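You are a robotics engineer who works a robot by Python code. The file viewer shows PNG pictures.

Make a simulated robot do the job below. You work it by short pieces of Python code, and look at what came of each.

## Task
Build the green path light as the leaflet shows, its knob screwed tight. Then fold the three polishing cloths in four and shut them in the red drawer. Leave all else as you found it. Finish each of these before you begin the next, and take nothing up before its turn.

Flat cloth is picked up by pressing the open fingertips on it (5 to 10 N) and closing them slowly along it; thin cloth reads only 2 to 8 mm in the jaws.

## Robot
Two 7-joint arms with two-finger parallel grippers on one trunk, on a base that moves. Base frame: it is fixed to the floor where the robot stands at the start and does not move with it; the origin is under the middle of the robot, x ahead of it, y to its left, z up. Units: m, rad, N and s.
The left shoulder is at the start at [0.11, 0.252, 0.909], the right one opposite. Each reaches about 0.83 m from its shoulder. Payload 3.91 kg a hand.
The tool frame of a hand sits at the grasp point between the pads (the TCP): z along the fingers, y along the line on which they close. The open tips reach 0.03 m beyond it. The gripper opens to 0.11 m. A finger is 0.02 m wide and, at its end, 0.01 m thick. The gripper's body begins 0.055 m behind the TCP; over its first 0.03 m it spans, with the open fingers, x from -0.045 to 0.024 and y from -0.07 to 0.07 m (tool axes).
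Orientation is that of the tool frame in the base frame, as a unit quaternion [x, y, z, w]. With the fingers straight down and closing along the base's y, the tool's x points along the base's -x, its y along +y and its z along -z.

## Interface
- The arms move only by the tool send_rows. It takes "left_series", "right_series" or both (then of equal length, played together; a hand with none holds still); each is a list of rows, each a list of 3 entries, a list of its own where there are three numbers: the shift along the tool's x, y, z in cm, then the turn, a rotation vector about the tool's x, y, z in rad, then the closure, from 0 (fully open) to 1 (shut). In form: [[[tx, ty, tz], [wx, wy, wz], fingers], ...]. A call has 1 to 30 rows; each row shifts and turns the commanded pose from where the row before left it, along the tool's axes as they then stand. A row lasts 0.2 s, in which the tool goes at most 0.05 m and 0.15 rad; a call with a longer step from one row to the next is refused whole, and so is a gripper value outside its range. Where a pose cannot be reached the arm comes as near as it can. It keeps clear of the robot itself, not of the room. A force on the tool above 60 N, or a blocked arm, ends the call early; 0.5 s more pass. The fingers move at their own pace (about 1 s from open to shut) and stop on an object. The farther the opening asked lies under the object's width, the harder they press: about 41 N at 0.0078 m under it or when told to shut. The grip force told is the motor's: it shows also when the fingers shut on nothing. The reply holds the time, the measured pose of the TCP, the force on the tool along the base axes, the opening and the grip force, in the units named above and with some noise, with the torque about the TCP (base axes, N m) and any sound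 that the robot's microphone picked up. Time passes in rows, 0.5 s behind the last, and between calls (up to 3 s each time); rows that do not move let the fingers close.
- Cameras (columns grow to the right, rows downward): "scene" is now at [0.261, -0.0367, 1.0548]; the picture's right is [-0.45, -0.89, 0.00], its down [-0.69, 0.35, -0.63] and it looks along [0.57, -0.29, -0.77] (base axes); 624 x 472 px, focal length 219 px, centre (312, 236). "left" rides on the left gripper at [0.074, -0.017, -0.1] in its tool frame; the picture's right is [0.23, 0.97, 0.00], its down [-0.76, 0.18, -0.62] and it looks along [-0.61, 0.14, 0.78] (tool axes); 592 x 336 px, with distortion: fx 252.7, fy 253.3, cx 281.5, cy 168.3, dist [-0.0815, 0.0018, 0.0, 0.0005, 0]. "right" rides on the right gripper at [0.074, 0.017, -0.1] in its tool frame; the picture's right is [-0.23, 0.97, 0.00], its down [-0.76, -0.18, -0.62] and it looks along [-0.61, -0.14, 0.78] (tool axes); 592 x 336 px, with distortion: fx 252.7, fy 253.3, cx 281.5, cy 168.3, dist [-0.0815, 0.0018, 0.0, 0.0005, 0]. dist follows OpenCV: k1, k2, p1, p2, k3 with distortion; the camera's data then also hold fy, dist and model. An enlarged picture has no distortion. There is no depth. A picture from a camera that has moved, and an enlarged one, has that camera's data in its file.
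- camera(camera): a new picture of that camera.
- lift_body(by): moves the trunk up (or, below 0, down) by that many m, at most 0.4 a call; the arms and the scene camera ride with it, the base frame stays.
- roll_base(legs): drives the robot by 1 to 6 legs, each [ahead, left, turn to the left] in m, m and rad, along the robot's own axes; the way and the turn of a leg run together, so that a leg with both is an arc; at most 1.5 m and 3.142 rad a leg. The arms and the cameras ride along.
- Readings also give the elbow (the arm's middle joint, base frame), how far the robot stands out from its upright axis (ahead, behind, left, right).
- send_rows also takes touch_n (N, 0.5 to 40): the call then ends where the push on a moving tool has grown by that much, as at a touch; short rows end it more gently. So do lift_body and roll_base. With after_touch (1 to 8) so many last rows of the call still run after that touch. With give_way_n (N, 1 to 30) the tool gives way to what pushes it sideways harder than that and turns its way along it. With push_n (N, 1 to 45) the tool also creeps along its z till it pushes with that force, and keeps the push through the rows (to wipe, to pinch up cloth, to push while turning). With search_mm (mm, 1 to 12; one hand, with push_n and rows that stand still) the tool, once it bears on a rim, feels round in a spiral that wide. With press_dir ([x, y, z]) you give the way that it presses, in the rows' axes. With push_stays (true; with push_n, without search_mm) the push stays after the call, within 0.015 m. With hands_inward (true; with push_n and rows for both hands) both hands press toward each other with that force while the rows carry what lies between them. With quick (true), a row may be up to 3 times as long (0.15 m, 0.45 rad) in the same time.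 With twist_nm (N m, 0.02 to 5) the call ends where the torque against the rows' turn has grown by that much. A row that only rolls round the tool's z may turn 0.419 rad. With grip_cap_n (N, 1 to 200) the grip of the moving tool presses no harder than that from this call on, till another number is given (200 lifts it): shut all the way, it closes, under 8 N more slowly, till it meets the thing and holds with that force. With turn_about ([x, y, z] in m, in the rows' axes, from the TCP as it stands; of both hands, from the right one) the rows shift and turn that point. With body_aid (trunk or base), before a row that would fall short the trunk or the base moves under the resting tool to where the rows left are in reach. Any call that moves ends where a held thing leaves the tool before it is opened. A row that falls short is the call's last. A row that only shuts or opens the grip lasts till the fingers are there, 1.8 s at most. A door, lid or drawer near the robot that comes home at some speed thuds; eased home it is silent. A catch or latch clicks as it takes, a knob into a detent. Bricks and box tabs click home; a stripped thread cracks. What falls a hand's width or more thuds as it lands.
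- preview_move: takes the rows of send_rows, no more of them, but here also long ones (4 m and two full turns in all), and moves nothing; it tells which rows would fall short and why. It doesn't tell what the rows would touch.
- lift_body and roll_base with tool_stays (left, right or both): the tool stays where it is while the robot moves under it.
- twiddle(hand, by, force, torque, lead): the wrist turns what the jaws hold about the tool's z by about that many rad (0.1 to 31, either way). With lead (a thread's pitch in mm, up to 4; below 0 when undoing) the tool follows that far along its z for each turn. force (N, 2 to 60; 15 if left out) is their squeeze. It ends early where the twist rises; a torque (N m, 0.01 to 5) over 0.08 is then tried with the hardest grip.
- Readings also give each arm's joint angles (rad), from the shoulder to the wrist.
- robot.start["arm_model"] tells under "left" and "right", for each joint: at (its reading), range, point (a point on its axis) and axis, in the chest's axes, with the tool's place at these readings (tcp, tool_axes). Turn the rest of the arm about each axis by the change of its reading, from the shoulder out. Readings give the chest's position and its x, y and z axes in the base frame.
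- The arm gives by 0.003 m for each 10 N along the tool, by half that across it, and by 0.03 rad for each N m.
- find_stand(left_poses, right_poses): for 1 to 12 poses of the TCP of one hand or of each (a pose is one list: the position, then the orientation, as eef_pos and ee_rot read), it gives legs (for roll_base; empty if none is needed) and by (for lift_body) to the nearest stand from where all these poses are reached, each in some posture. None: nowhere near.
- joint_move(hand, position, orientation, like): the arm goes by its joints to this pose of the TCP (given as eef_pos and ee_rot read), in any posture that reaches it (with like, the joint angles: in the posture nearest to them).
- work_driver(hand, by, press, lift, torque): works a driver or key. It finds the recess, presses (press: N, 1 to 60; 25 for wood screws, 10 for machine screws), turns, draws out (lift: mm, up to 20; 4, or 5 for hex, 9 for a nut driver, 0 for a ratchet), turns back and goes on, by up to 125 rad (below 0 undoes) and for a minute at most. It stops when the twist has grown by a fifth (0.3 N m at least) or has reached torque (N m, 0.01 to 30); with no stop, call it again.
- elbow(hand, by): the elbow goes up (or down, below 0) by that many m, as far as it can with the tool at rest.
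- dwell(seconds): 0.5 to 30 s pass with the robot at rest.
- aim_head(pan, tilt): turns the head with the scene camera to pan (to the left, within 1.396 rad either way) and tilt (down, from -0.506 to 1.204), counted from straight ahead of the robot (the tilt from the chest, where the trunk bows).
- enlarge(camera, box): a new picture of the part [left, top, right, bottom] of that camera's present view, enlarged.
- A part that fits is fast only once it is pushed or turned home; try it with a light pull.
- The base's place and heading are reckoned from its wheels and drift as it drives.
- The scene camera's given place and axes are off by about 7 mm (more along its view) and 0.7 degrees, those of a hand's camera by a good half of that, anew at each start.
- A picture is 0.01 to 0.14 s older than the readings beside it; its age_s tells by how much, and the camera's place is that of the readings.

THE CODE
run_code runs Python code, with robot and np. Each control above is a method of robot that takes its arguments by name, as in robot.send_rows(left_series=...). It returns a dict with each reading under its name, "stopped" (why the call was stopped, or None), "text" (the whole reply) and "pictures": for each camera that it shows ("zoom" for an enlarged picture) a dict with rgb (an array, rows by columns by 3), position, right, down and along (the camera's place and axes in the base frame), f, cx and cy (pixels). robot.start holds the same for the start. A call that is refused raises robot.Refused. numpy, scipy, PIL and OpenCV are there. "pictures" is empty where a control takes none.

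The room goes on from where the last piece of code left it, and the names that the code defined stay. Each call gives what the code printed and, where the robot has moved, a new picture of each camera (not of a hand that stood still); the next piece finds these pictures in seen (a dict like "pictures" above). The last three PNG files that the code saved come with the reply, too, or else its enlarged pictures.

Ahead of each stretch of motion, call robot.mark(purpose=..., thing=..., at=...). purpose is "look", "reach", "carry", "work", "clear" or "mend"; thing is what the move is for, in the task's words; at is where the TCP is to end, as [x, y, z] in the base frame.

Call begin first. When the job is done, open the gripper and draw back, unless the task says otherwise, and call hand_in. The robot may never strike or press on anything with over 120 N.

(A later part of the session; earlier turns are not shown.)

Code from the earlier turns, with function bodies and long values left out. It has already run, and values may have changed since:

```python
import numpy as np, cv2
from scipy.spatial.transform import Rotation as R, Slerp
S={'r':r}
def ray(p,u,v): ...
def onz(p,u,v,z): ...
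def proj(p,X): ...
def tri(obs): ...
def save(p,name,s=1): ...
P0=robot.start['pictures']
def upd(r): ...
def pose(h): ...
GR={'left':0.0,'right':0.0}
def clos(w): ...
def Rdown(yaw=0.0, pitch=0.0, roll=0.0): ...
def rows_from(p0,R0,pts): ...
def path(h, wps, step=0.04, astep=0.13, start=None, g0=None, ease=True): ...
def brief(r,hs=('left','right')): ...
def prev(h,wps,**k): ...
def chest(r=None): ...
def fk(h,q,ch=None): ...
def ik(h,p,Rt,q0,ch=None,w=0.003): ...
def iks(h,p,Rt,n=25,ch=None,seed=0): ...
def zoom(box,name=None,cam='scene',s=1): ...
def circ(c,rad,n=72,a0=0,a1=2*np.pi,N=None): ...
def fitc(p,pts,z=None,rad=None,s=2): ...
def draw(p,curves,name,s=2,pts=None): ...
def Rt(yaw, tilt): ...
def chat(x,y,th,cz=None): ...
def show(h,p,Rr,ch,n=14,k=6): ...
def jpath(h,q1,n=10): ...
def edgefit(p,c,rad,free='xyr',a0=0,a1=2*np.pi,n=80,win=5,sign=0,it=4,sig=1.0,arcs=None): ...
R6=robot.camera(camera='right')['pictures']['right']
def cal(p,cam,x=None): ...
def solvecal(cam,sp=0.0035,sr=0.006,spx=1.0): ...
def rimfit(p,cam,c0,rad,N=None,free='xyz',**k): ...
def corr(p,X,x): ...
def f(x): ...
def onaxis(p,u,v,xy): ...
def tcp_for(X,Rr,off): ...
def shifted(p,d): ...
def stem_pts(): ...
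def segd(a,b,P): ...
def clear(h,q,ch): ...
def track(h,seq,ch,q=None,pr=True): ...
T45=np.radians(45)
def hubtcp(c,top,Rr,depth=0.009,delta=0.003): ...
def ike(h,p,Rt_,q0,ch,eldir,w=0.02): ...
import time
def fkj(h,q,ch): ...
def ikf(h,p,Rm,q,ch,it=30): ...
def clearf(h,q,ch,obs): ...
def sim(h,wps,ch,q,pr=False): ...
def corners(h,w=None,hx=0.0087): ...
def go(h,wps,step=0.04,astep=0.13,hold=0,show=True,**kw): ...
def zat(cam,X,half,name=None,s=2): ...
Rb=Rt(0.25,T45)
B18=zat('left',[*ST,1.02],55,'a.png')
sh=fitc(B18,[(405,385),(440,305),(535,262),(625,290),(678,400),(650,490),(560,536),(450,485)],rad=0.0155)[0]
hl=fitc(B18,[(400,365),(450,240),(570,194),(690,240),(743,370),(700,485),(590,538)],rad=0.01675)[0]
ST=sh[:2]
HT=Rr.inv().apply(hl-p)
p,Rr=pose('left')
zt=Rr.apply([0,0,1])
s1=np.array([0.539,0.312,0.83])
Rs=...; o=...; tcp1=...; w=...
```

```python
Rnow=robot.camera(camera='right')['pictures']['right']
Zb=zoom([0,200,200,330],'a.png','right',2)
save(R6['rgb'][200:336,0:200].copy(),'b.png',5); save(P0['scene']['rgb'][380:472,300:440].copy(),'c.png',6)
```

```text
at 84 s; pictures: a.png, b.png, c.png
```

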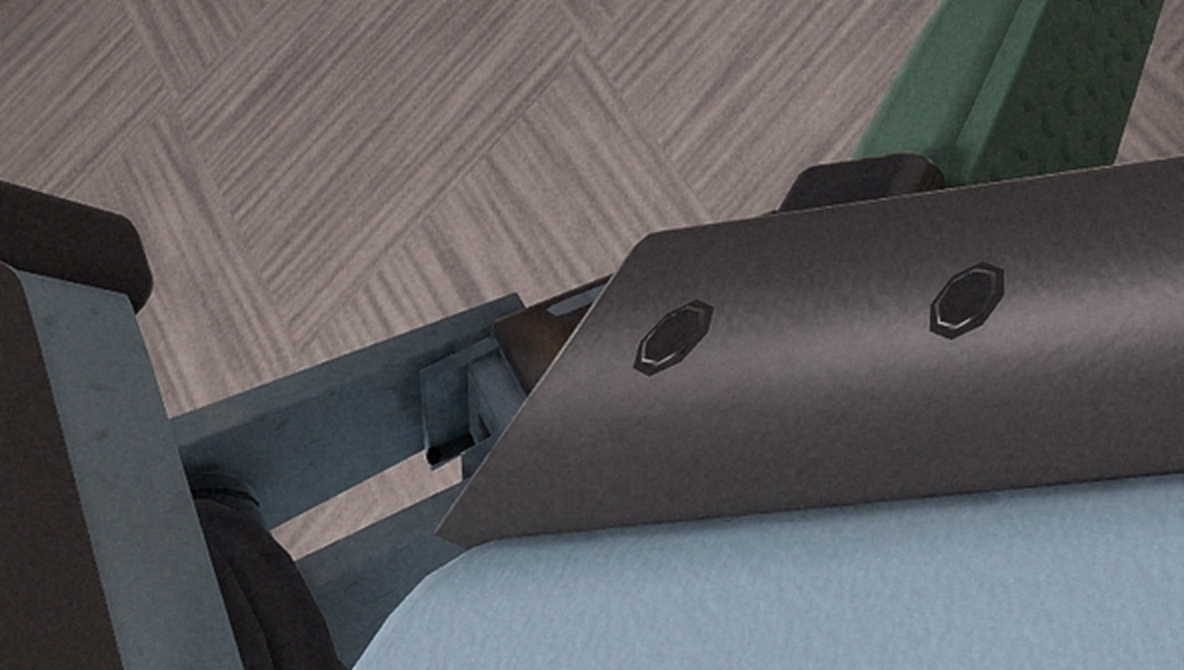

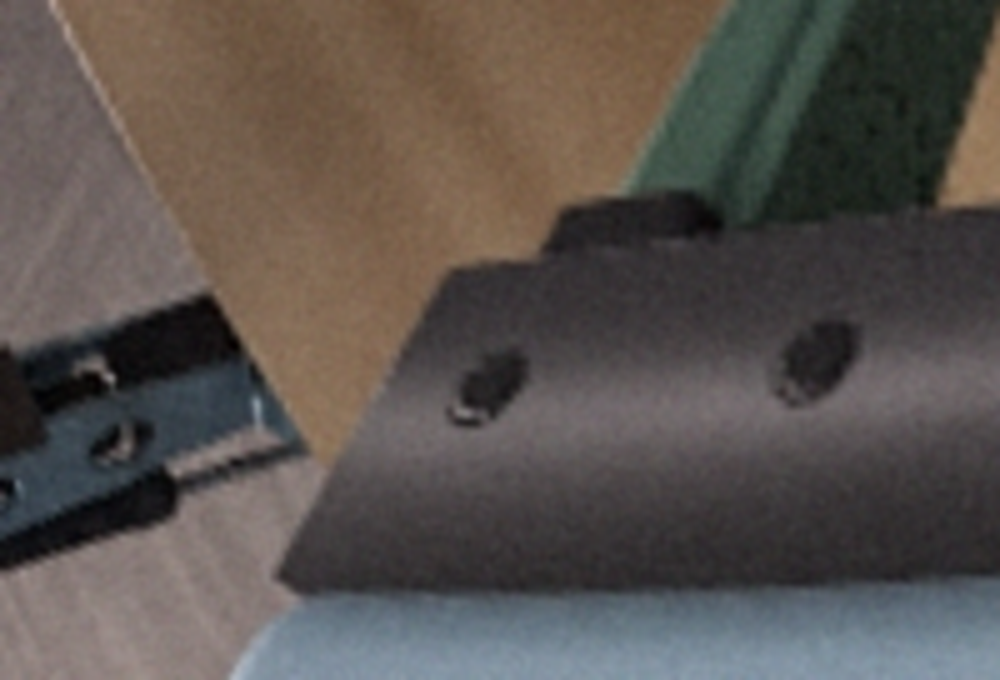

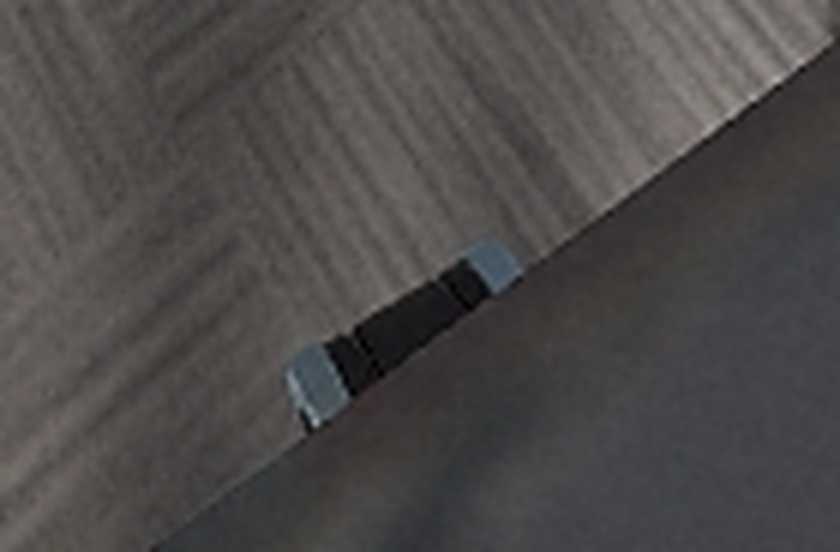

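```python
ST=np.array([0.569,0.474])
def stem_pts(): return np.array([[*ST,z] for z in np.linspace(0.86,1.025,10)])
rg=np.random.default_rng(2); res=[]; t0=time.time(); qr0=np.array(S['r']['right_joint angles']); print(qr0)
while time.time()-t0<45:
    by=rg.uniform(0.2,0.42); base=(rg.uniform(0.02,0.13),by,rg.uniform(-0.5,0.1)); ch=chat(*base)
    y1=rg.uniform(-0.6,0.3); y2=rg.uniform(-1.4,0.2); Ra_,Rb_=Rt(y1,T45),Rt(y2,T45); pa=hubtcp((0.872,0.55),0.83,Ra_)
    q,e,mg=ikf('left',pa,Ra_.as_matrix(),np.array([1.75,0.55,-1.7,1.0,-2.2,0.6,0.9]),ch)
    if e>1e-3 or mg<0.15 or min(clearf('left',q,ch,stem_pts()))<0.04: continue
    _,o=sim('left',[(pa+[-0.05,0,0.2],Ra_),(hubtcp(ST,1.08,Rb_),Rb_),(hubtcp(ST,0.957,Rb_),Rb_)],ch,q)
    if o[0]>1e-3: continue
    y3=rg.uniform(0.6,1.4); Rs=Rt(y3,T45); t1=np.array([0.531,0.303,0.836])
    q2,e,mg=ikf('right',t1,Rs.as_matrix(),qr0,ch,it=80)
    if e>1e-3: continue
    _,o2=sim('right',[(t1+[0,0,0.2],Rs),((*ST,1.08),Rs),((*ST,0.94),Rs)],ch,q2)
    if o2[0]<1e-3: res.append((min(o[1]/4,o[2],o[3],o2[1]/4,o2[3]),np.round(base,2),round(y1,2),round(y2,2),round(y3,2),np.round(o,3),np.round(o2,3),q2.round(2)))
res.sort(key=lambda x:-x[0]); print(len(res))
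for x in res[:14]: print(x[1:])
```

```text
[ 1.428  1.237 -1.243  2.512 -2.269  0.663  0.513]
1045
(array([ 0.06,  0.4 , -0.05]), -0.45, -0.79, 0.64, array([0.   , 0.313, 0.092, 0.283]), array([0.   , 0.251, 0.066, 0.063]), array([ 1.27,  0.72, -1.35,  2.08, -2.68,  0.96,  0.76]))
(array([ 0.05,  0.36, -0.19]), -0.22, -0.92, 0.64, array([0.   , 0.249, 0.092, 0.271]), array([0.   , 0.288, 0.066, 0.062]), array([ 1.34,  0.44, -1.4 ,  1.89, -2.63,  0.97,  0.68]))
(array([ 0.05,  0.42, -0.14]), -0.21, -1.03, 0.65, array([0.   , 0.366, 0.091, 0.272]), array([0.   , 0.371, 0.066, 0.061]), array([ 1.33,  0.64, -1.37,  1.96, -2.57,  0.89,  0.63]))
(array([ 0.07,  0.38, -0.15]), -0.27, -1.02, 0.66, array([0.   , 0.259, 0.092, 0.276]), array([0.   , 0.305, 0.066, 0.061]), array([ 1.31,  0.54, -1.39,  1.99, -2.65,  0.97,  0.69]))
(array([ 0.09,  0.36, -0.13]), -0.23, -1.12, 0.66, array([0.   , 0.244, 0.092, 0.275]), array([0.   , 0.233, 0.066, 0.061]), array([ 1.27,  0.54, -1.4 ,  2.06, -2.73,  1.04,  0.76]))
(array([ 0.07,  0.41, -0.13]), -0.15, -1.25, 0.71, array([0.   , 0.376, 0.091, 0.27 ]), array([0.   , 0.277, 0.066, 0.057]), array([ 1.31,  0.69, -1.38,  2.05, -2.58,  0.89,  0.62]))
(array([ 0.02,  0.38, -0.24]), 0.06, -1.09, 0.73, array([0.   , 0.377, 0.057, 0.252]), array([0.   , 0.285, 0.066, 0.056]), array([ 1.42,  0.4 , -1.43,  1.73, -2.42,  0.83,  0.45]))
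(array([ 0.07,  0.35, -0.09]), -0.29, -1.38, 0.73, array([0.   , 0.492, 0.092, 0.281]), array([0.   , 0.299, 0.066, 0.056]), array([ 1.3 ,  0.56, -1.39,  2.01, -2.66,  0.98,  0.7 ]))
(array([ 0.07,  0.34, -0.14]), 0.1, -1.36, 0.73, array([0.   , 0.458, 0.056, 0.252]), array([0.   , 0.299, 0.066, 0.055]), array([ 1.33,  0.46, -1.41,  1.94, -2.64,  0.97,  0.66]))
(array([ 0.03,  0.34, -0.16]), -0.19, -1.34, 0.75, array([0.   , 0.549, 0.077, 0.273]), array([0.   , 0.276, 0.066, 0.054]), array([ 1.38,  0.41, -1.41,  1.81, -2.54,  0.9 ,  0.57]))
(array([ 0.05,  0.38, -0.09]), -0.05, -0.23, 0.67, array([0.   , 0.216, 0.068, 0.241]), array([0.   , 0.32 , 0.066, 0.06 ]), array([ 1.31,  0.61, -1.37,  1.99, -2.64,  0.95,  0.7 ]))
(array([ 0.07,  0.31, -0.09]), -0.11, -0.89, 0.75, array([0.   , 0.234, 0.075, 0.263]), array([0.   , 0.269, 0.066, 0.054]), array([ 1.31,  0.45, -1.41,  1.97, -2.69,  1.02,  0.71]))
(array([ 0.04,  0.42, -0.16]), -0.01, -0.36, 0.76, array([0.   , 0.231, 0.069, 0.243]), array([0.   , 0.437, 0.066, 0.053]), array([ 1.39,  0.63, -1.41,  1.9 , -2.41,  0.8 ,  0.45]))
(array([ 0.07,  0.42, -0.12]), 0.1, -0.7, 0.69, array([0.   , 0.212, 0.062, 0.245]), array([0.   , 0.285, 0.066, 0.059]), array([ 1.31,  0.7 , -1.37,  2.04, -2.59,  0.89,  0.64]))
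at 84 s; pictures: none, as the robot has not moved
```

```python
def drive_to(x,y,th,**k):
    c,C=chest(); th0=np.arctan2(C[1,0],C[0,0]); f=(c[2]-0.9217)/(1.1658-0.9217); cx=0.0945+(0.0407-0.0945)*f
    b=c[:2]-cx*np.array([np.cos(th0),np.sin(th0)]); dth=(th-th0+np.pi)%(2*np.pi)-np.pi
    d=R.from_euler('z',-th0).apply([x-b[0],y-b[1],0])[:2]
    if abs(dth)>1e-3:
        V=np.array([[np.sin(dth),-(1-np.cos(dth))],[1-np.cos(dth),np.sin(dth)]])/dth; d=np.linalg.solve(V,d)
    r=upd(robot.roll_base(legs=[[float(d[0]),float(d[1]),float(dth)]],**k)); brief(r); print('base',r['robot x, y, heading'],r['chest position'],r['stands out']); return r
p,Rr=pose('left'); zt=Rr.apply([0,0,1])
robot.mark(purpose="clear", thing="large green shade", at=(p-0.075*zt).tolist())
go('left',[(None,None,clos(0.075))],show=False)
r=go('left',[(p-0.08*zt+[-0.005,0,0],None,None,0.027)])
if not r['bad']:
    robot.mark(purpose="reach", thing="second white sleeve", at=[0.531,0.303,0.836])
    r=drive_to(0.06,0.38,-0.12)
    r=upd(robot.aim_head(pan=0.25,tilt=0.6))
    A21=zat('scene',[0.60,0.40,0.87],75,'a.png')
```

```text
left p [0.5044 0.4615 0.98  ] z [ 0.683  0.173 -0.71 ] y [ 0.244 -0.97  -0.003] F [0.0, 0.3, -0.3] T [-0.03, -0.04, -0.05] w 0.0747 gf 0.1 el [0.077, 0.5009, 1.153]
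  >> left joints allow a turn about the tool's z of: [4.712, -2.618]
left p [0.4739 0.8505 0.9796] z [ 0.698  0.089 -0.71 ] y [ 0.124 -0.992 -0.003] F [0.2, 0.3, 0.2] T [-0.03, 0.03, -0.03] w 0.0747 gf 0.1 el [0.0549, 0.9421, 1.153]
right p [0.435  0.1816 0.9855] z [ 0.576  0.604 -0.55 ] y [ 0.722 -0.692 -0.005] F [0.1, 0.3, 0.3] T [-0.05, 0.02, -0.02] w 0.0798 gf 0.1 el [0.1649, -0.1972, 1.093]
base [0.0561, 0.3776, -0.125] [0.0987, 0.3734, 1.1669] [0.46, 0.28, 0.62, 0.62]
at 92 s; pictures: scene, right, left, a.png
```

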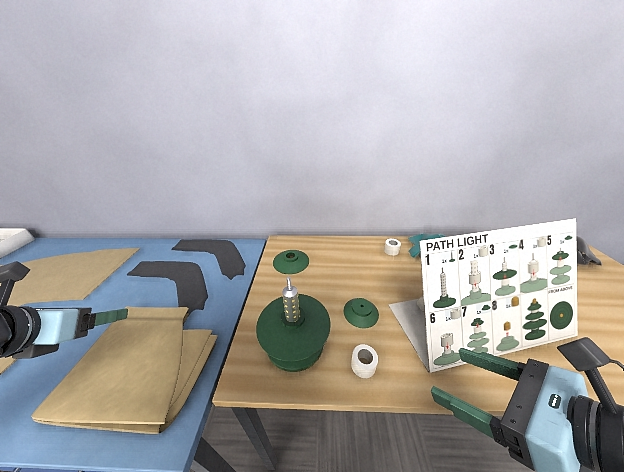

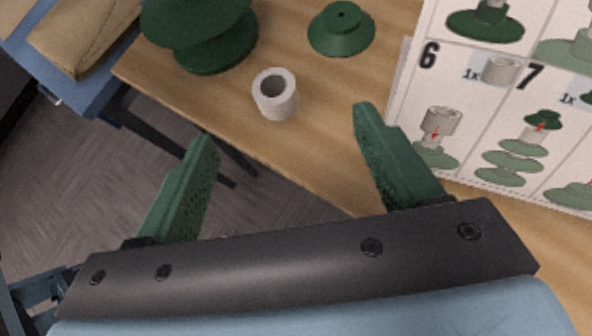

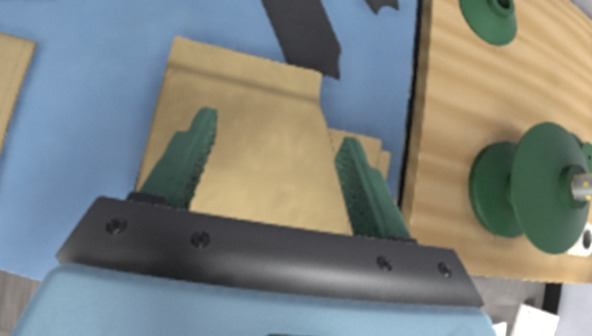

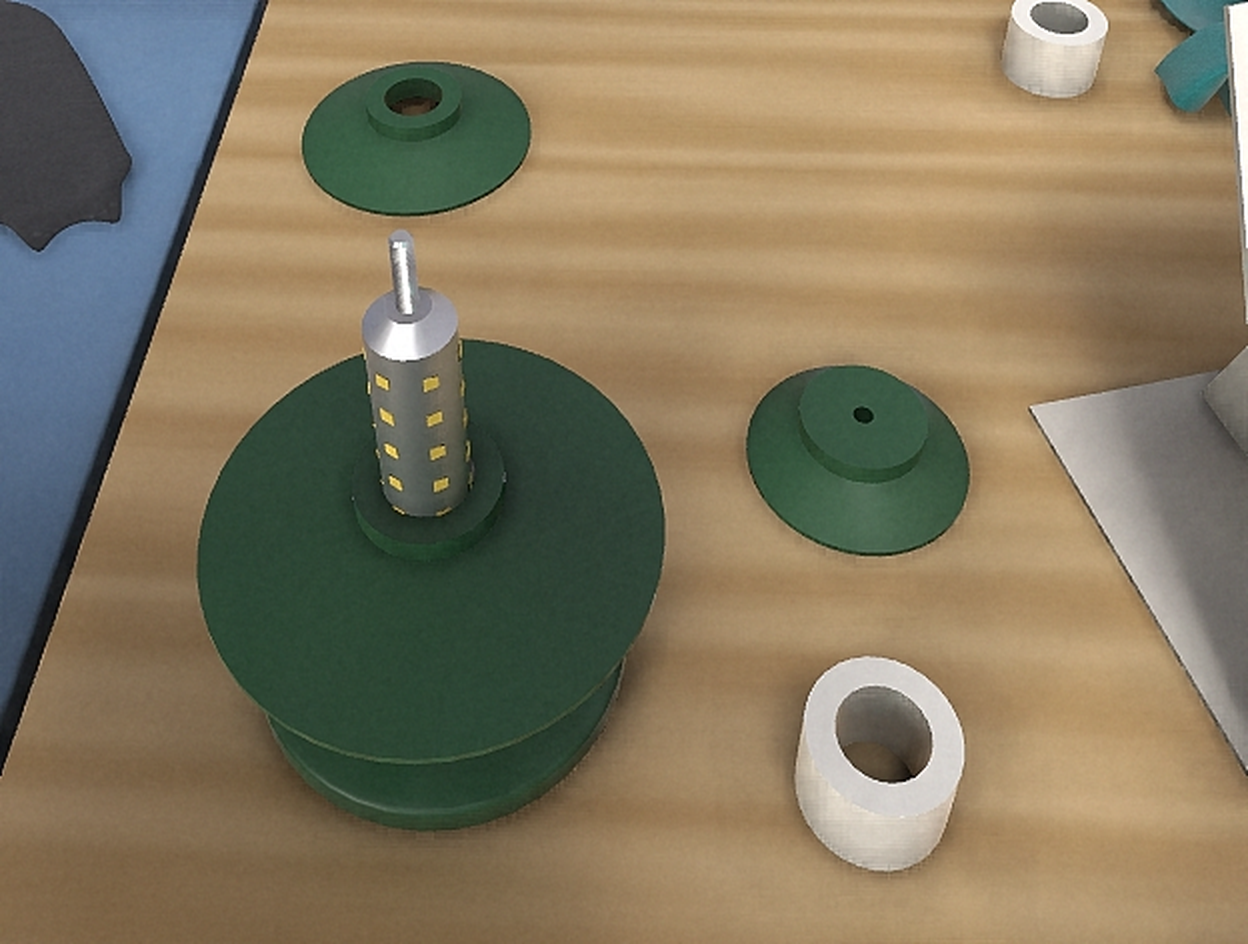

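```python
B21=zat('right',[0.531,0.303,0.83],45,'a.png')
c0=onz(cal(seen['right'],'right'),274,86,0.839); a=edgefit(B21,c0,0.0275,free='xy',win=10); a=edgefit(B21,a[0],0.0275,free='xyz',win=3); print('sl1 hand',a,edgefit(B21,[*a[0][:2],0.839],0.0275,free='xyr',win=3))
c,rr,_=fitc(A21,[(835,725),(850,693),(875,686),(915,703),(932,742),(920,773),(893,783),(852,765)],0.839); print('sl1 head',edgefit(A21,c,rr,win=2))
print('stud',onz(A21,400/2-.25,236/2-.25,1.0245),'shoulder',fitc(A21,[(362,325),(378,352),(408,360),(442,351),(459,322),(440,292),(380,296)],0.986))
print('med',fitc(A21,[(302,143),(335,88),(420,62),(500,85),(531,132),(490,192),(405,214),(330,192)],0.801))
print('cap',onz(A21,863/2-.25,415/2-.25,0.832))
```

```text
sl1 hand (array([0.5268, 0.3062, 0.8421]), 0.0275, 0.241263651085675) (array([0.5277, 0.3076, 0.839 ]), np.float64(0.0281840826847646), 0.5165810390999891)
sl1 head (array([0.5298, 0.3032, 0.839 ]), np.float64(0.016703081321445264), 0.008159864546133704)
stud [0.566  0.471  1.0245] shoulder (array([0.5655, 0.4701, 0.986 ]), np.float64(0.015783442462965428), np.float64(0.0002668190769332227))
med (array([0.8647, 0.5475, 0.801 ]), np.float64(0.06679108474904781), np.float64(0.0009582783659823488))
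cap [0.671  0.3028 0.832 ]
at 92 s; pictures: a.png
```

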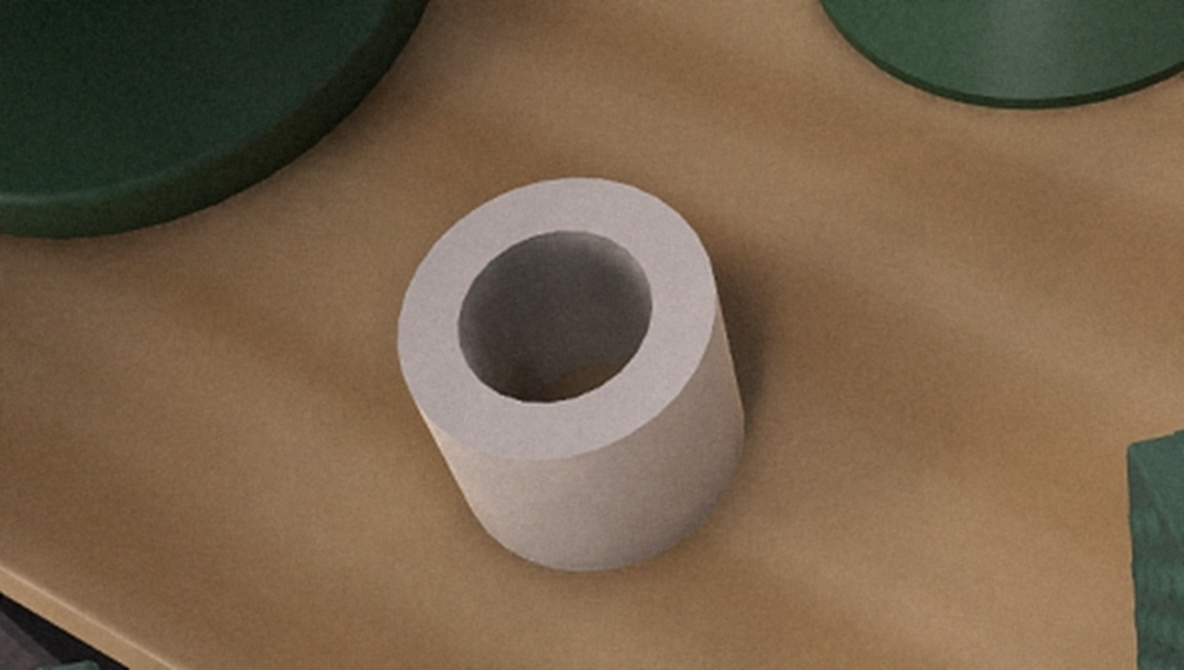

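```python
ST=np.array([0.5675,0.4755])
T50=np.radians(50); Rs=Rt(0.75,T50); zt=Rs.apply([0,0,1]); G=np.array([0.5275,0.3065,0.829]); tcp=G-0.008*zt
w=[(tcp-0.05*zt+[0,0,0.01],Rs,clos(0.085),0.035),(tcp,Rs,None,0.017)]
q,o=sim('right',w+[(tcp+[0,0,0.1],Rs),((0.52,0.36,1.06),Rs),((0.56,0.47,1.075),Rs),((0.56,0.47,0.94),Rs)],chest(),S['r']['right_joint angles']); print(o)
if o[0]<0.002 and o[3]>0.03:
    r=go('right',w,hold=1)
    if not r['bad']:
        r=go('right',[(None,None,1.0)],grip_cap_n=18,hold=1)
        B22=zat('right',G,80,'a.png'); a=edgefit(B22,[*G[:2],0.84],0.0275,free='xyz',win=14); a=edgefit(B22,a[0],0.0275,free='xyz',win=4); p,Rr=pose('right'); SLT=Rr.inv().apply(a[0]-p); print(a,SLT)
```

```text
(np.float64(3.655535571997798e-05), np.float64(0.04701565507982686), np.float64(0.08219069421381305), np.float64(0.040735852940069074))
right p [0.5226 0.3027 0.8343] z [ 0.564  0.522 -0.64 ] y [ 0.679 -0.734 -0.001] F [0.1, 0.2, 0.3] T [-0.04, 0.02, -0.01] w 0.0858 gf 0.1 el [0.28, -0.074, 0.9702]
  >> right joints allow a turn about the tool's z of: [3.491, -4.189]
right p [0.5226 0.3029 0.8342] z [ 0.565  0.521 -0.64 ] y [ 0.679 -0.735  0.001] F [0.1, 0.1, 0.4] T [-0.05, 0.03, 0.02] w 0.0549 gf 15.4 el [0.2801, -0.0731, 0.9701]
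  >> right joints allow a turn about the tool's z of: [3.491, -4.189]
(array([0.5287, 0.3083, 0.8399]), 0.0275, 0.24415621856388614) [0.0096 0.0002 0.0026]
at 96 s; pictures: scene, right, a.png
```

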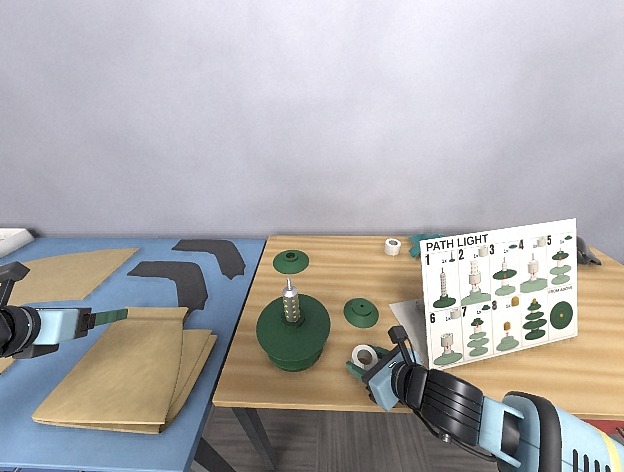

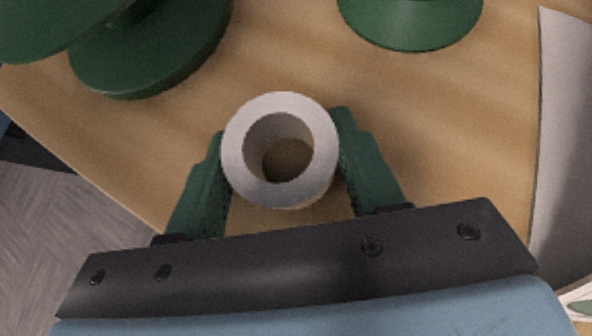

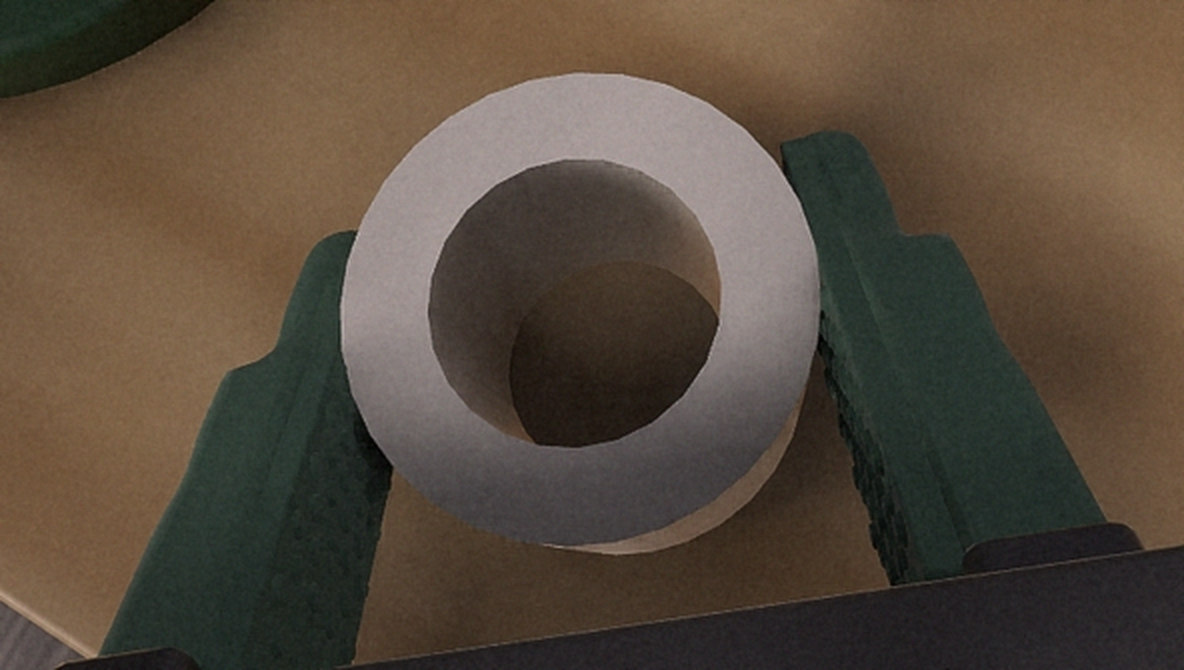

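```python
robot.mark(purpose="carry", thing="second white sleeve", at=tcp_for([*ST,0.944],Rs,SLT).tolist())
w=[(tcp_for([0.53,0.312,0.89],Rs,SLT),Rs,None,0.025),(tcp_for([0.538,0.345,1.02],Rs,SLT),Rs),(tcp_for([0.552,0.41,1.078],Rs,SLT),Rs),(tcp_for([*ST,1.078],Rs,SLT),Rs,None,0.025),(tcp_for([*ST,1.036],Rs,SLT),Rs,None,0.014)]
r=go('right',w,hold=2)
B23=zat('right',[*ST,1.03],65,'a.png'); A23=zat('scene',[*ST,1.02],35,'b.png')
```

```text
right p [0.5622 0.4696 1.0304] z [ 0.557  0.528 -0.641] y [ 0.685 -0.728 -0.004] F [-0.1, -0.1, -0.4] T [-0.03, 0.01, -0.01] w 0.0549 gf 15.0 el [0.4031, 0.0781, 1.0662]
  >> right joints allow a turn about the tool's z of: [2.793, -4.538]
at 100 s; pictures: scene, right, a.png, b.png
```

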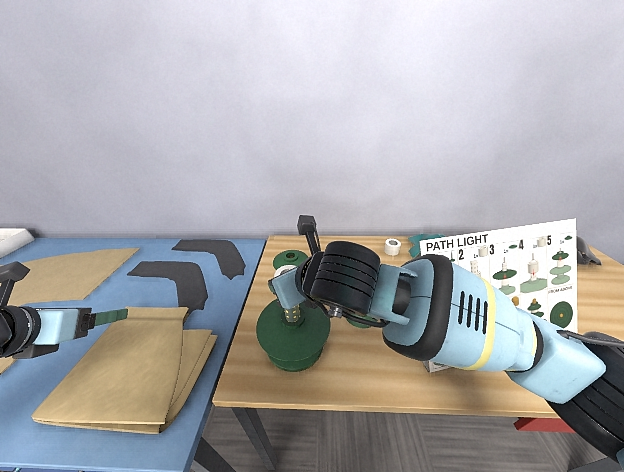

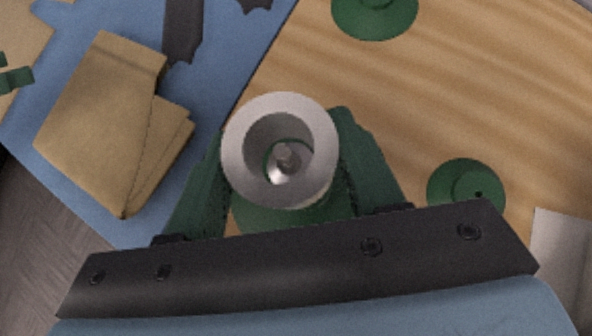

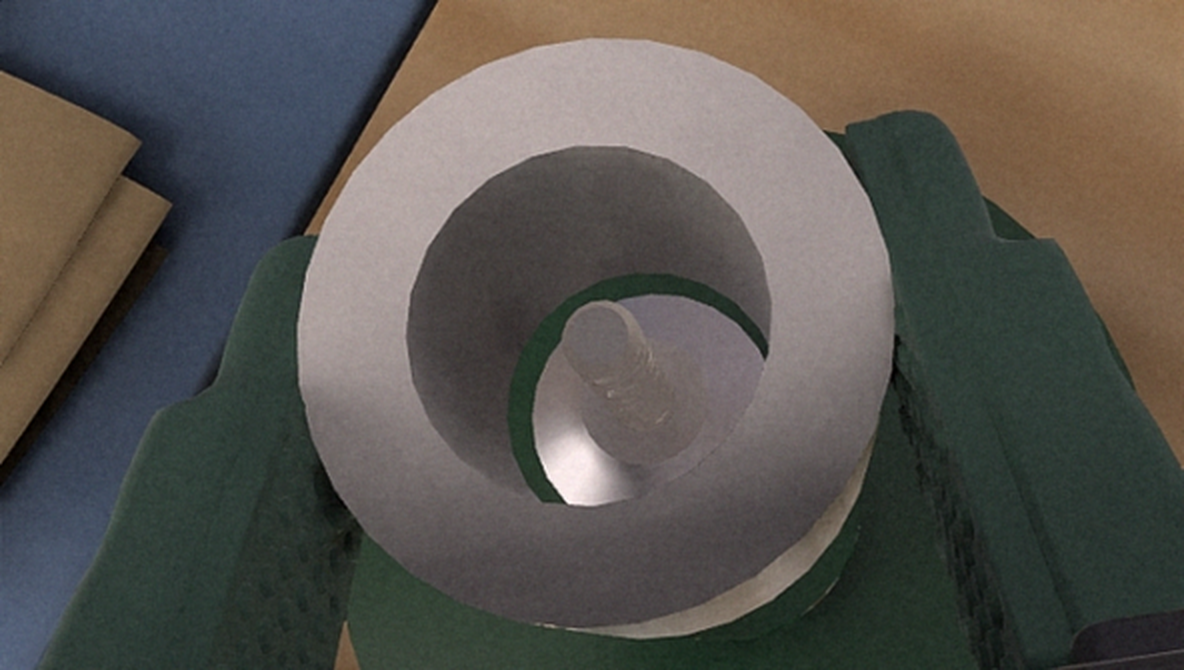

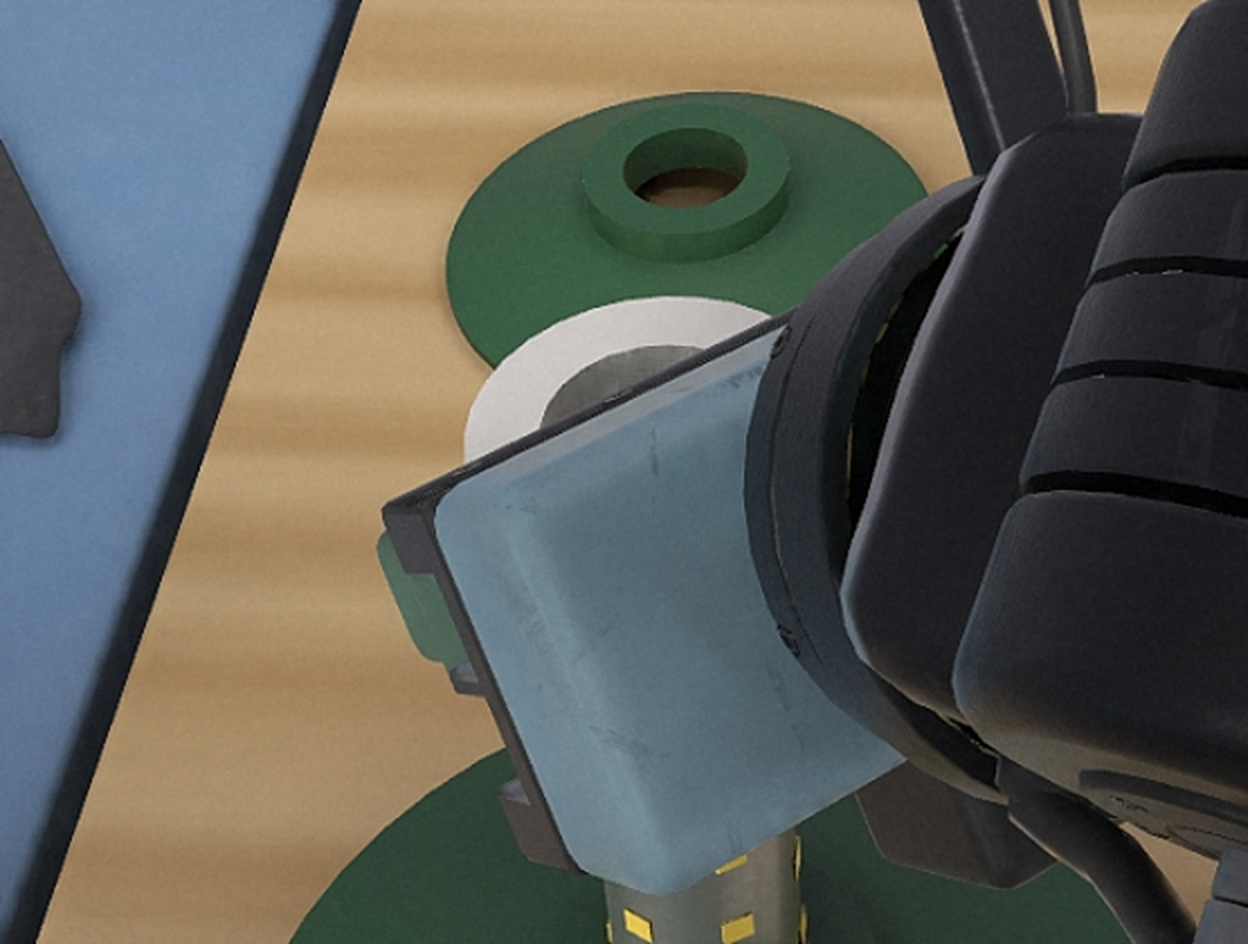

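```python
p,Rr=pose('right')
bot=fitc(B23,[(510,420),(530,345),(580,294),(650,274),(720,295),(765,342),(535,492)],rad=0.01675)[0]
sh=fitc(B23,[(533,420),(550,362),(625,298),(670,294),(725,315),(762,355),(560,495)],z=0.988)
tip=onz(B23,596/2-.25,337/2-.25,1.026)
print('top',p+Rr.apply(SLT),'bottom',bot,'shoulder',sh,'tip',tip)
ST=(sh[0][:2]+tip[:2])/2; print(ST)
r=go('right',[(tcp_for([*ST,1.034],Rs,SLT),Rs,None,0.005),(tcp_for([*ST,0.954],Rs,SLT),Rs,None,0.005),(tcp_for([*ST,0.936],Rs,SLT),Rs,None,0.002)],touch_n=3.5)
p,Rr=pose('right'); print('top',p+Rr.apply(SLT))
```

```text
top [0.5683 0.4751 1.0361] bottom [0.5676 0.4761 0.9953] shoulder (array([0.5683, 0.4763, 0.988 ]), np.float64(0.015710204206225896), np.float64(0.00015655451982683923)) tip [0.5684 0.4769 1.026 ]
[0.5683 0.4766]
STOPPED: stopped in row 25 (right hand): the force on the tool changed by as much as was asked; the commanded pose now lies on the row's line, as far along as the tool got
right p [0.5624 0.4714 0.9378] z [ 0.562  0.519 -0.644] y [ 0.679 -0.734  0.002] F [-0.1, 0.1, 0.4] T [0.0, -0.04, -0.01] w 0.0549 gf 15.2 el [0.3839, 0.0751, 1.017]
  >> right joints allow a turn about the tool's z of: [2.793, -3.142]
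  >> stopped in row 25 (right hand): the force on the tool changed by as much as was asked; the commanded pose now lies on the row's line, as far along as the tool got
top [0.5685 0.4769 0.9435]
at 106 s; pictures: scene, right
```

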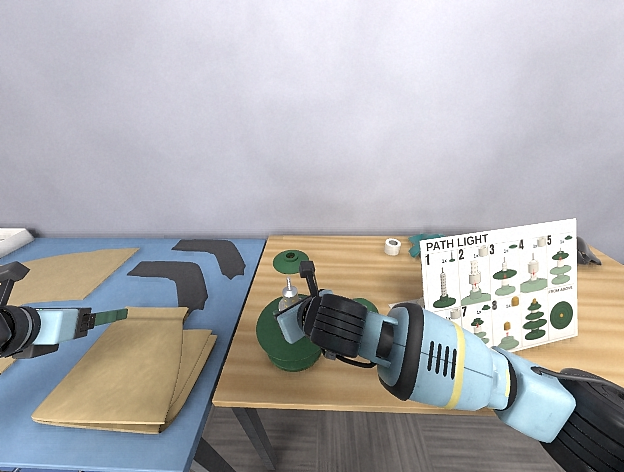

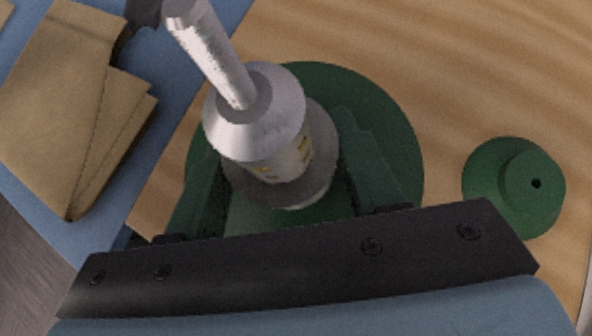

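```python
def resample(start,pts,n):
    seq=[start]+pts; m=len(pts); out=[]
    for i in range(1,n+1):
        t=i*m/n; k=min(int(t),m-1); f=t-k; a,b=seq[k],seq[k+1]
        out.append((a[0]+(b[0]-a[0])*f,a[1]*R.from_rotvec((a[1].inv()*b[1]).as_rotvec()*f),a[2]+(b[2]-a[2])*f))
    return out
def go2(wl,wr,step=0.04,astep=0.13,hold=0,show=True,stretch=True,**kw):
    P={'left':path('left',wl,step,astep),'right':path('right',wr,step,astep)}; n=max(len(v) for v in P.values()); rows={}
    for h in P:
        p0,R0=pose(h); pts=resample((p0,R0,GR[h]),P[h],n) if stretch else P[h]+[P[h][-1]]*(n-len(P[h]))
        rows[h]=rows_from(p0,R0,pts)+[[[0,0,0],[0,0,0],float(pts[-1][2])] for _ in range(hold)]
    for i in range(0,n+hold,30):
        r=upd(robot.send_rows(left_series=rows['left'][i:i+30],right_series=rows['right'][i:i+30],**kw))
        for h in P: GR[h]=rows[h][i:i+30][-1][2]
        r['bad']=bool(r['stopped']) or 'out of reach' in r['text']
        if r['bad']: break
    if show or r['bad']: brief(r)
    return r
p,Rr=pose('right'); zt=Rr.apply([0,0,1])
wr=[(p-0.07*zt,None,None,0.025),((0.47,0.25,1.0),Rt(0.75,np.radians(30))),((0.40,0.0,0.98),Rt(0.75,np.radians(10))),((0.30,-0.12,0.96),Rt(0.75,0))]
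sim('right',wr,chest(),S['r']['right_joint angles'],pr=True)
Ra=Rt(-0.25,T45); mc=(0.872,0.556); pa=hubtcp(mc,0.83,Ra); Rb=Rt(-1.0,T45)
wl=[((0.68,0.72,0.97),Rt(-0.1,T45)),(pa+[-0.035,0.01,0.07],Ra,clos(0.075))]
print(); sim('left',wl+[(pa,Ra),(pa+[-0.03,0.01,0.15],Ra),((0.7,0.54,1.1),Rt(-0.6,T45)),(hubtcp(ST,1.08,Rb),Rb),(hubtcp(ST,0.957,Rb),Rb)],chest(),S['r']['left_joint angles'],pr=True)
```

```text
[0.55  0.459 0.953] e 0.000 mg 0.30 stem 0.101 leaf 0.160 [ 1.56  0.15 -1.38  1.83 -2.56  1.13  0.79] el [0.38 0.06 1.02]
[0.536 0.447 0.968] e 0.000 mg 0.32 stem 0.123 leaf 0.165 [ 1.58  0.19 -1.37  1.91 -2.54  1.18  0.81] el [0.38 0.05 1.03]
[0.523 0.435 0.983] e 0.000 mg 0.34 stem 0.145 leaf 0.167 [ 1.59  0.22 -1.35  1.99 -2.52  1.23  0.83] el [0.38 0.04 1.03]
[0.51  0.389 0.987] e 0.000 mg 0.42 stem 0.180 leaf 0.148 [ 1.62  0.34 -1.32  2.09 -2.39  1.29  0.8 ] el [0.38 0.   1.04]
[0.497 0.343 0.991] e 0.000 mg 0.34 stem 0.216 leaf 0.139 [ 1.65  0.45 -1.28  2.17 -2.25  1.34  0.76] el [ 0.36 -0.04  1.06]
[0.483 0.296 0.996] e 0.000 mg 0.28 stem 0.251 leaf 0.140 [ 1.67  0.57 -1.25  2.24 -2.11  1.38  0.71] el [ 0.34 -0.07  1.07]
[0.47 0.25 1.  ] e 0.000 mg 0.23 stem 0.287 leaf 0.152 [ 1.7   0.7  -1.22  2.28 -1.97  1.42  0.64] el [ 0.32 -0.1   1.09]
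[0.458 0.208 0.997] e 0.000 mg 0.20 stem 0.318 leaf 0.166 [ 1.69  0.82 -1.2   2.32 -1.88  1.42  0.56] el [ 0.29 -0.13  1.09]
[0.447 0.167 0.993] e 0.000 mg 0.18 stem 0.350 leaf 0.182 [ 1.68  0.94 -1.18  2.34 -1.8   1.43  0.47] el [ 0.26 -0.16  1.1 ]
[0.435 0.125 0.99 ] e 0.000 mg 0.17 stem 0.381 leaf 0.199 [ 1.68  1.06 -1.16  2.34 -1.72  1.44  0.36] el [ 0.23 -0.18  1.11]
[0.423 0.083 0.987] e 0.000 mg 0.18 stem 0.413 leaf 0.215 [ 1.67  1.18 -1.16  2.33 -1.66  1.45  0.25] el [ 0.19 -0.19  1.12]
[0.412 0.042 0.983] e 0.000 mg 0.20 stem 0.445 leaf 0.232 [ 1.66  1.29 -1.15  2.31 -1.61  1.47  0.13] el [ 0.16 -0.2   1.13]
[0.4  0.   0.98] e 0.000 mg 0.24 stem 0.477 leaf 0.248 [ 1.65  1.38 -1.16  2.27 -1.58  1.49  0.  ] el [ 0.13 -0.21  1.14]
[ 0.375 -0.03   0.975] e 0.000 mg 0.22 stem 0.504 leaf 0.272 [ 1.63  1.49 -1.16  2.29 -1.56  1.48 -0.08] el [ 0.1  -0.21  1.15]
[ 0.35 -0.06  0.97] e 0.000 mg 0.22 stem 0.532 leaf 0.296 [ 1.61  1.6  -1.18  2.3  -1.55  1.47 -0.18] el [ 0.06 -0.21  1.16]
[ 0.325 -0.09   0.965] e 0.000 mg 0.22 stem 0.543 leaf 0.320 [ 1.59  1.7  -1.2   2.29 -1.55  1.46 -0.28] el [ 0.03 -0.21  1.17]
[ 0.3  -0.12  0.96] e 0.000 mg 0.23 stem 0.543 leaf 0.345 [ 1.57  1.8  -1.23  2.28 -1.55  1.45 -0.38] el [ 0.   -0.2   1.19]

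[0.515 0.824 0.978] e 0.000 mg 0.17 stem 0.318 leaf 0.561 [ 2.03  1.9  -1.76  2.34 -2.28  0.88  0.89] el [0.11 0.95 1.15]
[0.556 0.798 0.976] e 0.000 mg 0.25 stem 0.282 leaf 0.526 [ 2.04  1.74 -1.77  2.26 -2.29  0.89  0.94] el [0.16 0.95 1.15]
[0.598 0.772 0.974] e 0.000 mg 0.35 stem 0.249 leaf 0.493 [ 2.04  1.59 -1.78  2.17 -2.29  0.89  0.97] el [0.21 0.95 1.15]
[0.639 0.746 0.972] e 0.000 mg 0.46 stem 0.218 leaf 0.462 [ 2.04  1.44 -1.78  2.05 -2.27  0.87  0.96] el [0.26 0.94 1.15]
[0.68 0.72 0.97] e 0.000 mg 0.59 stem 0.193 leaf 0.432 [ 2.04  1.3  -1.78  1.92 -2.23  0.83  0.93] el [0.3  0.92 1.16]
[0.709 0.69  0.96 ] e 0.000 mg 0.62 stem 0.164 leaf 0.402 [ 2.02  1.18 -1.79  1.82 -2.24  0.81  0.95] el [0.34 0.9  1.15]
[0.738 0.66  0.95 ] e 0.000 mg 0.63 stem 0.139 leaf 0.374 [ 2.    1.06 -1.79  1.7  -2.23  0.77  0.94] el [0.37 0.87 1.15]
[0.768 0.629 0.94 ] e 0.000 mg 0.66 stem 0.120 leaf 0.347 [ 1.98  0.93 -1.79  1.57 -2.2   0.74  0.91] el [0.4  0.84 1.15]
[0.797 0.599 0.929] e 0.000 mg 0.72 stem 0.107 leaf 0.324 [ 1.96  0.8  -1.79  1.41 -2.15  0.69  0.86] el [0.43 0.81 1.14]
[0.826 0.569 0.919] e 0.000 mg 0.78 stem 0.102 leaf 0.304 [ 1.93  0.67 -1.79  1.23 -2.06  0.64  0.76] el [0.45 0.77 1.13]
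[0.844 0.564 0.884] e 0.000 mg 0.77 stem 0.100 leaf 0.313 [ 1.87  0.58 -1.8   1.06 -2.02  0.56  0.69] el [0.46 0.74 1.11]
[0.861 0.559 0.849] e 0.000 mg 0.78 stem 0.093 leaf 0.326 [ 1.79  0.47 -1.79  0.84 -1.9   0.48  0.54] el [0.46 0.71 1.09]
[0.854 0.561 0.887] e 0.000 mg 0.77 stem 0.100 leaf 0.313 [ 1.87  0.54 -1.8   0.99 -1.95  0.55  0.63] el [0.46 0.73 1.11]
[0.846 0.564 0.924] e 0.000 mg 0.77 stem 0.108 leaf 0.303 [ 1.94  0.6  -1.79  1.1  -1.96  0.62  0.66] el [0.46 0.75 1.13]
[0.839 0.566 0.962] e 0.000 mg 0.78 stem 0.119 leaf 0.297 [ 2.01  0.65 -1.79  1.19 -1.95  0.69  0.67] el [0.45 0.76 1.15]
[0.831 0.569 0.999] e 0.000 mg 0.79 stem 0.134 leaf 0.295 [ 2.07  0.68 -1.77  1.26 -1.92  0.75  0.66] el [0.45 0.77 1.17]
[0.798 0.562 1.024] e 0.000 mg 0.80 stem 0.136 leaf 0.290 [ 2.12  0.77 -1.76  1.43 -1.9   0.79  0.63] el [0.43 0.8  1.18]
[0.766 0.554 1.05 ] e 0.000 mg 0.79 stem 0.144 leaf 0.290 [ 2.18  0.85 -1.75  1.57 -1.85  0.82  0.58] el [0.42 0.82 1.2 ]
[0.733 0.547 1.075] e 0.000 mg 0.74 stem 0.157 leaf 0.296 [ 2.23  0.91 -1.73  1.69 -1.79  0.86  0.52] el [0.4  0.83 1.2 ]
[0.7  0.54 1.1 ] e 0.000 mg 0.69 stem 0.175 leaf 0.307 [ 2.27  0.96 -1.7   1.79 -1.72  0.9   0.46] el [0.39 0.85 1.21]
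[0.654 0.522 1.1  ] e 0.000 mg 0.58 stem 0.173 leaf 0.312 [ 2.28  1.02 -1.69  1.94 -1.67  0.89  0.4 ] el [0.37 0.86 1.21]
[0.608 0.504 1.1  ] e 0.000 mg 0.45 stem 0.173 leaf 0.322 [ 2.29  1.06 -1.67  2.06 -1.62  0.88  0.35] el [0.36 0.87 1.21]
[0.562 0.486 1.099] e 0.000 mg 0.33 stem 0.177 leaf 0.335 [ 2.29  1.08 -1.66  2.18 -1.57  0.87  0.29] el [0.36 0.88 1.21]
[0.562 0.486 1.058] e 0.000 mg 0.31 stem 0.145 leaf 0.327 [ 2.22  1.09 -1.71  2.2  -1.68  0.8   0.32] el [0.36 0.88 1.19]
[0.562 0.486 1.017] e 0.000 mg 0.30 stem 0.116 leaf 0.322 [ 2.14  1.09 -1.76  2.21 -1.81  0.73  0.36] el [0.36 0.88 1.18]
[0.562 0.486 0.976] e 0.000 mg 0.32 stem 0.092 leaf 0.319 [ 2.06  1.08 -1.8   2.2  -1.94  0.66  0.4 ] el [0.36 0.88 1.16]
at 106 s; pictures: none, as the robot has not moved
```

```python
robot.mark(purpose="clear", thing="second white sleeve", at=[0.30,-0.12,0.96])
go('right',[(None,None,clos(0.08))],show=False)
robot.mark(purpose="reach", thing="middle green shade", at=pa.tolist())
r=go2(wl,wr,step=0.045,hold=1)
B24=zat('left',[*mc,0.83],110,'a.png')
```

```text
left p [0.8259 0.5688 0.9202] z [ 0.685 -0.175 -0.707] y [-0.247 -0.969  0.001] F [-0.1, 0.0, -0.1] T [-0.01, -0.02, -0.01] w 0.0747 gf 0.0 el [0.4469, 0.7692, 1.1287]
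right p [ 0.3002 -0.1196  0.963 ] z [-0.    -0.004 -1.   ] y [ 0.682 -0.732  0.003] F [-0.2, -0.4, -0.1] T [0.05, -0.04, 0.0] w 0.0798 gf 0.1 el [0.005, -0.202, 1.1871]
  >> left joints allow a turn about the tool's z of: [4.014, -2.967]
  >> right joints allow a turn about the tool's z of: [3.316, -2.618]
at 111 s; pictures: scene, right, left, a.png
```

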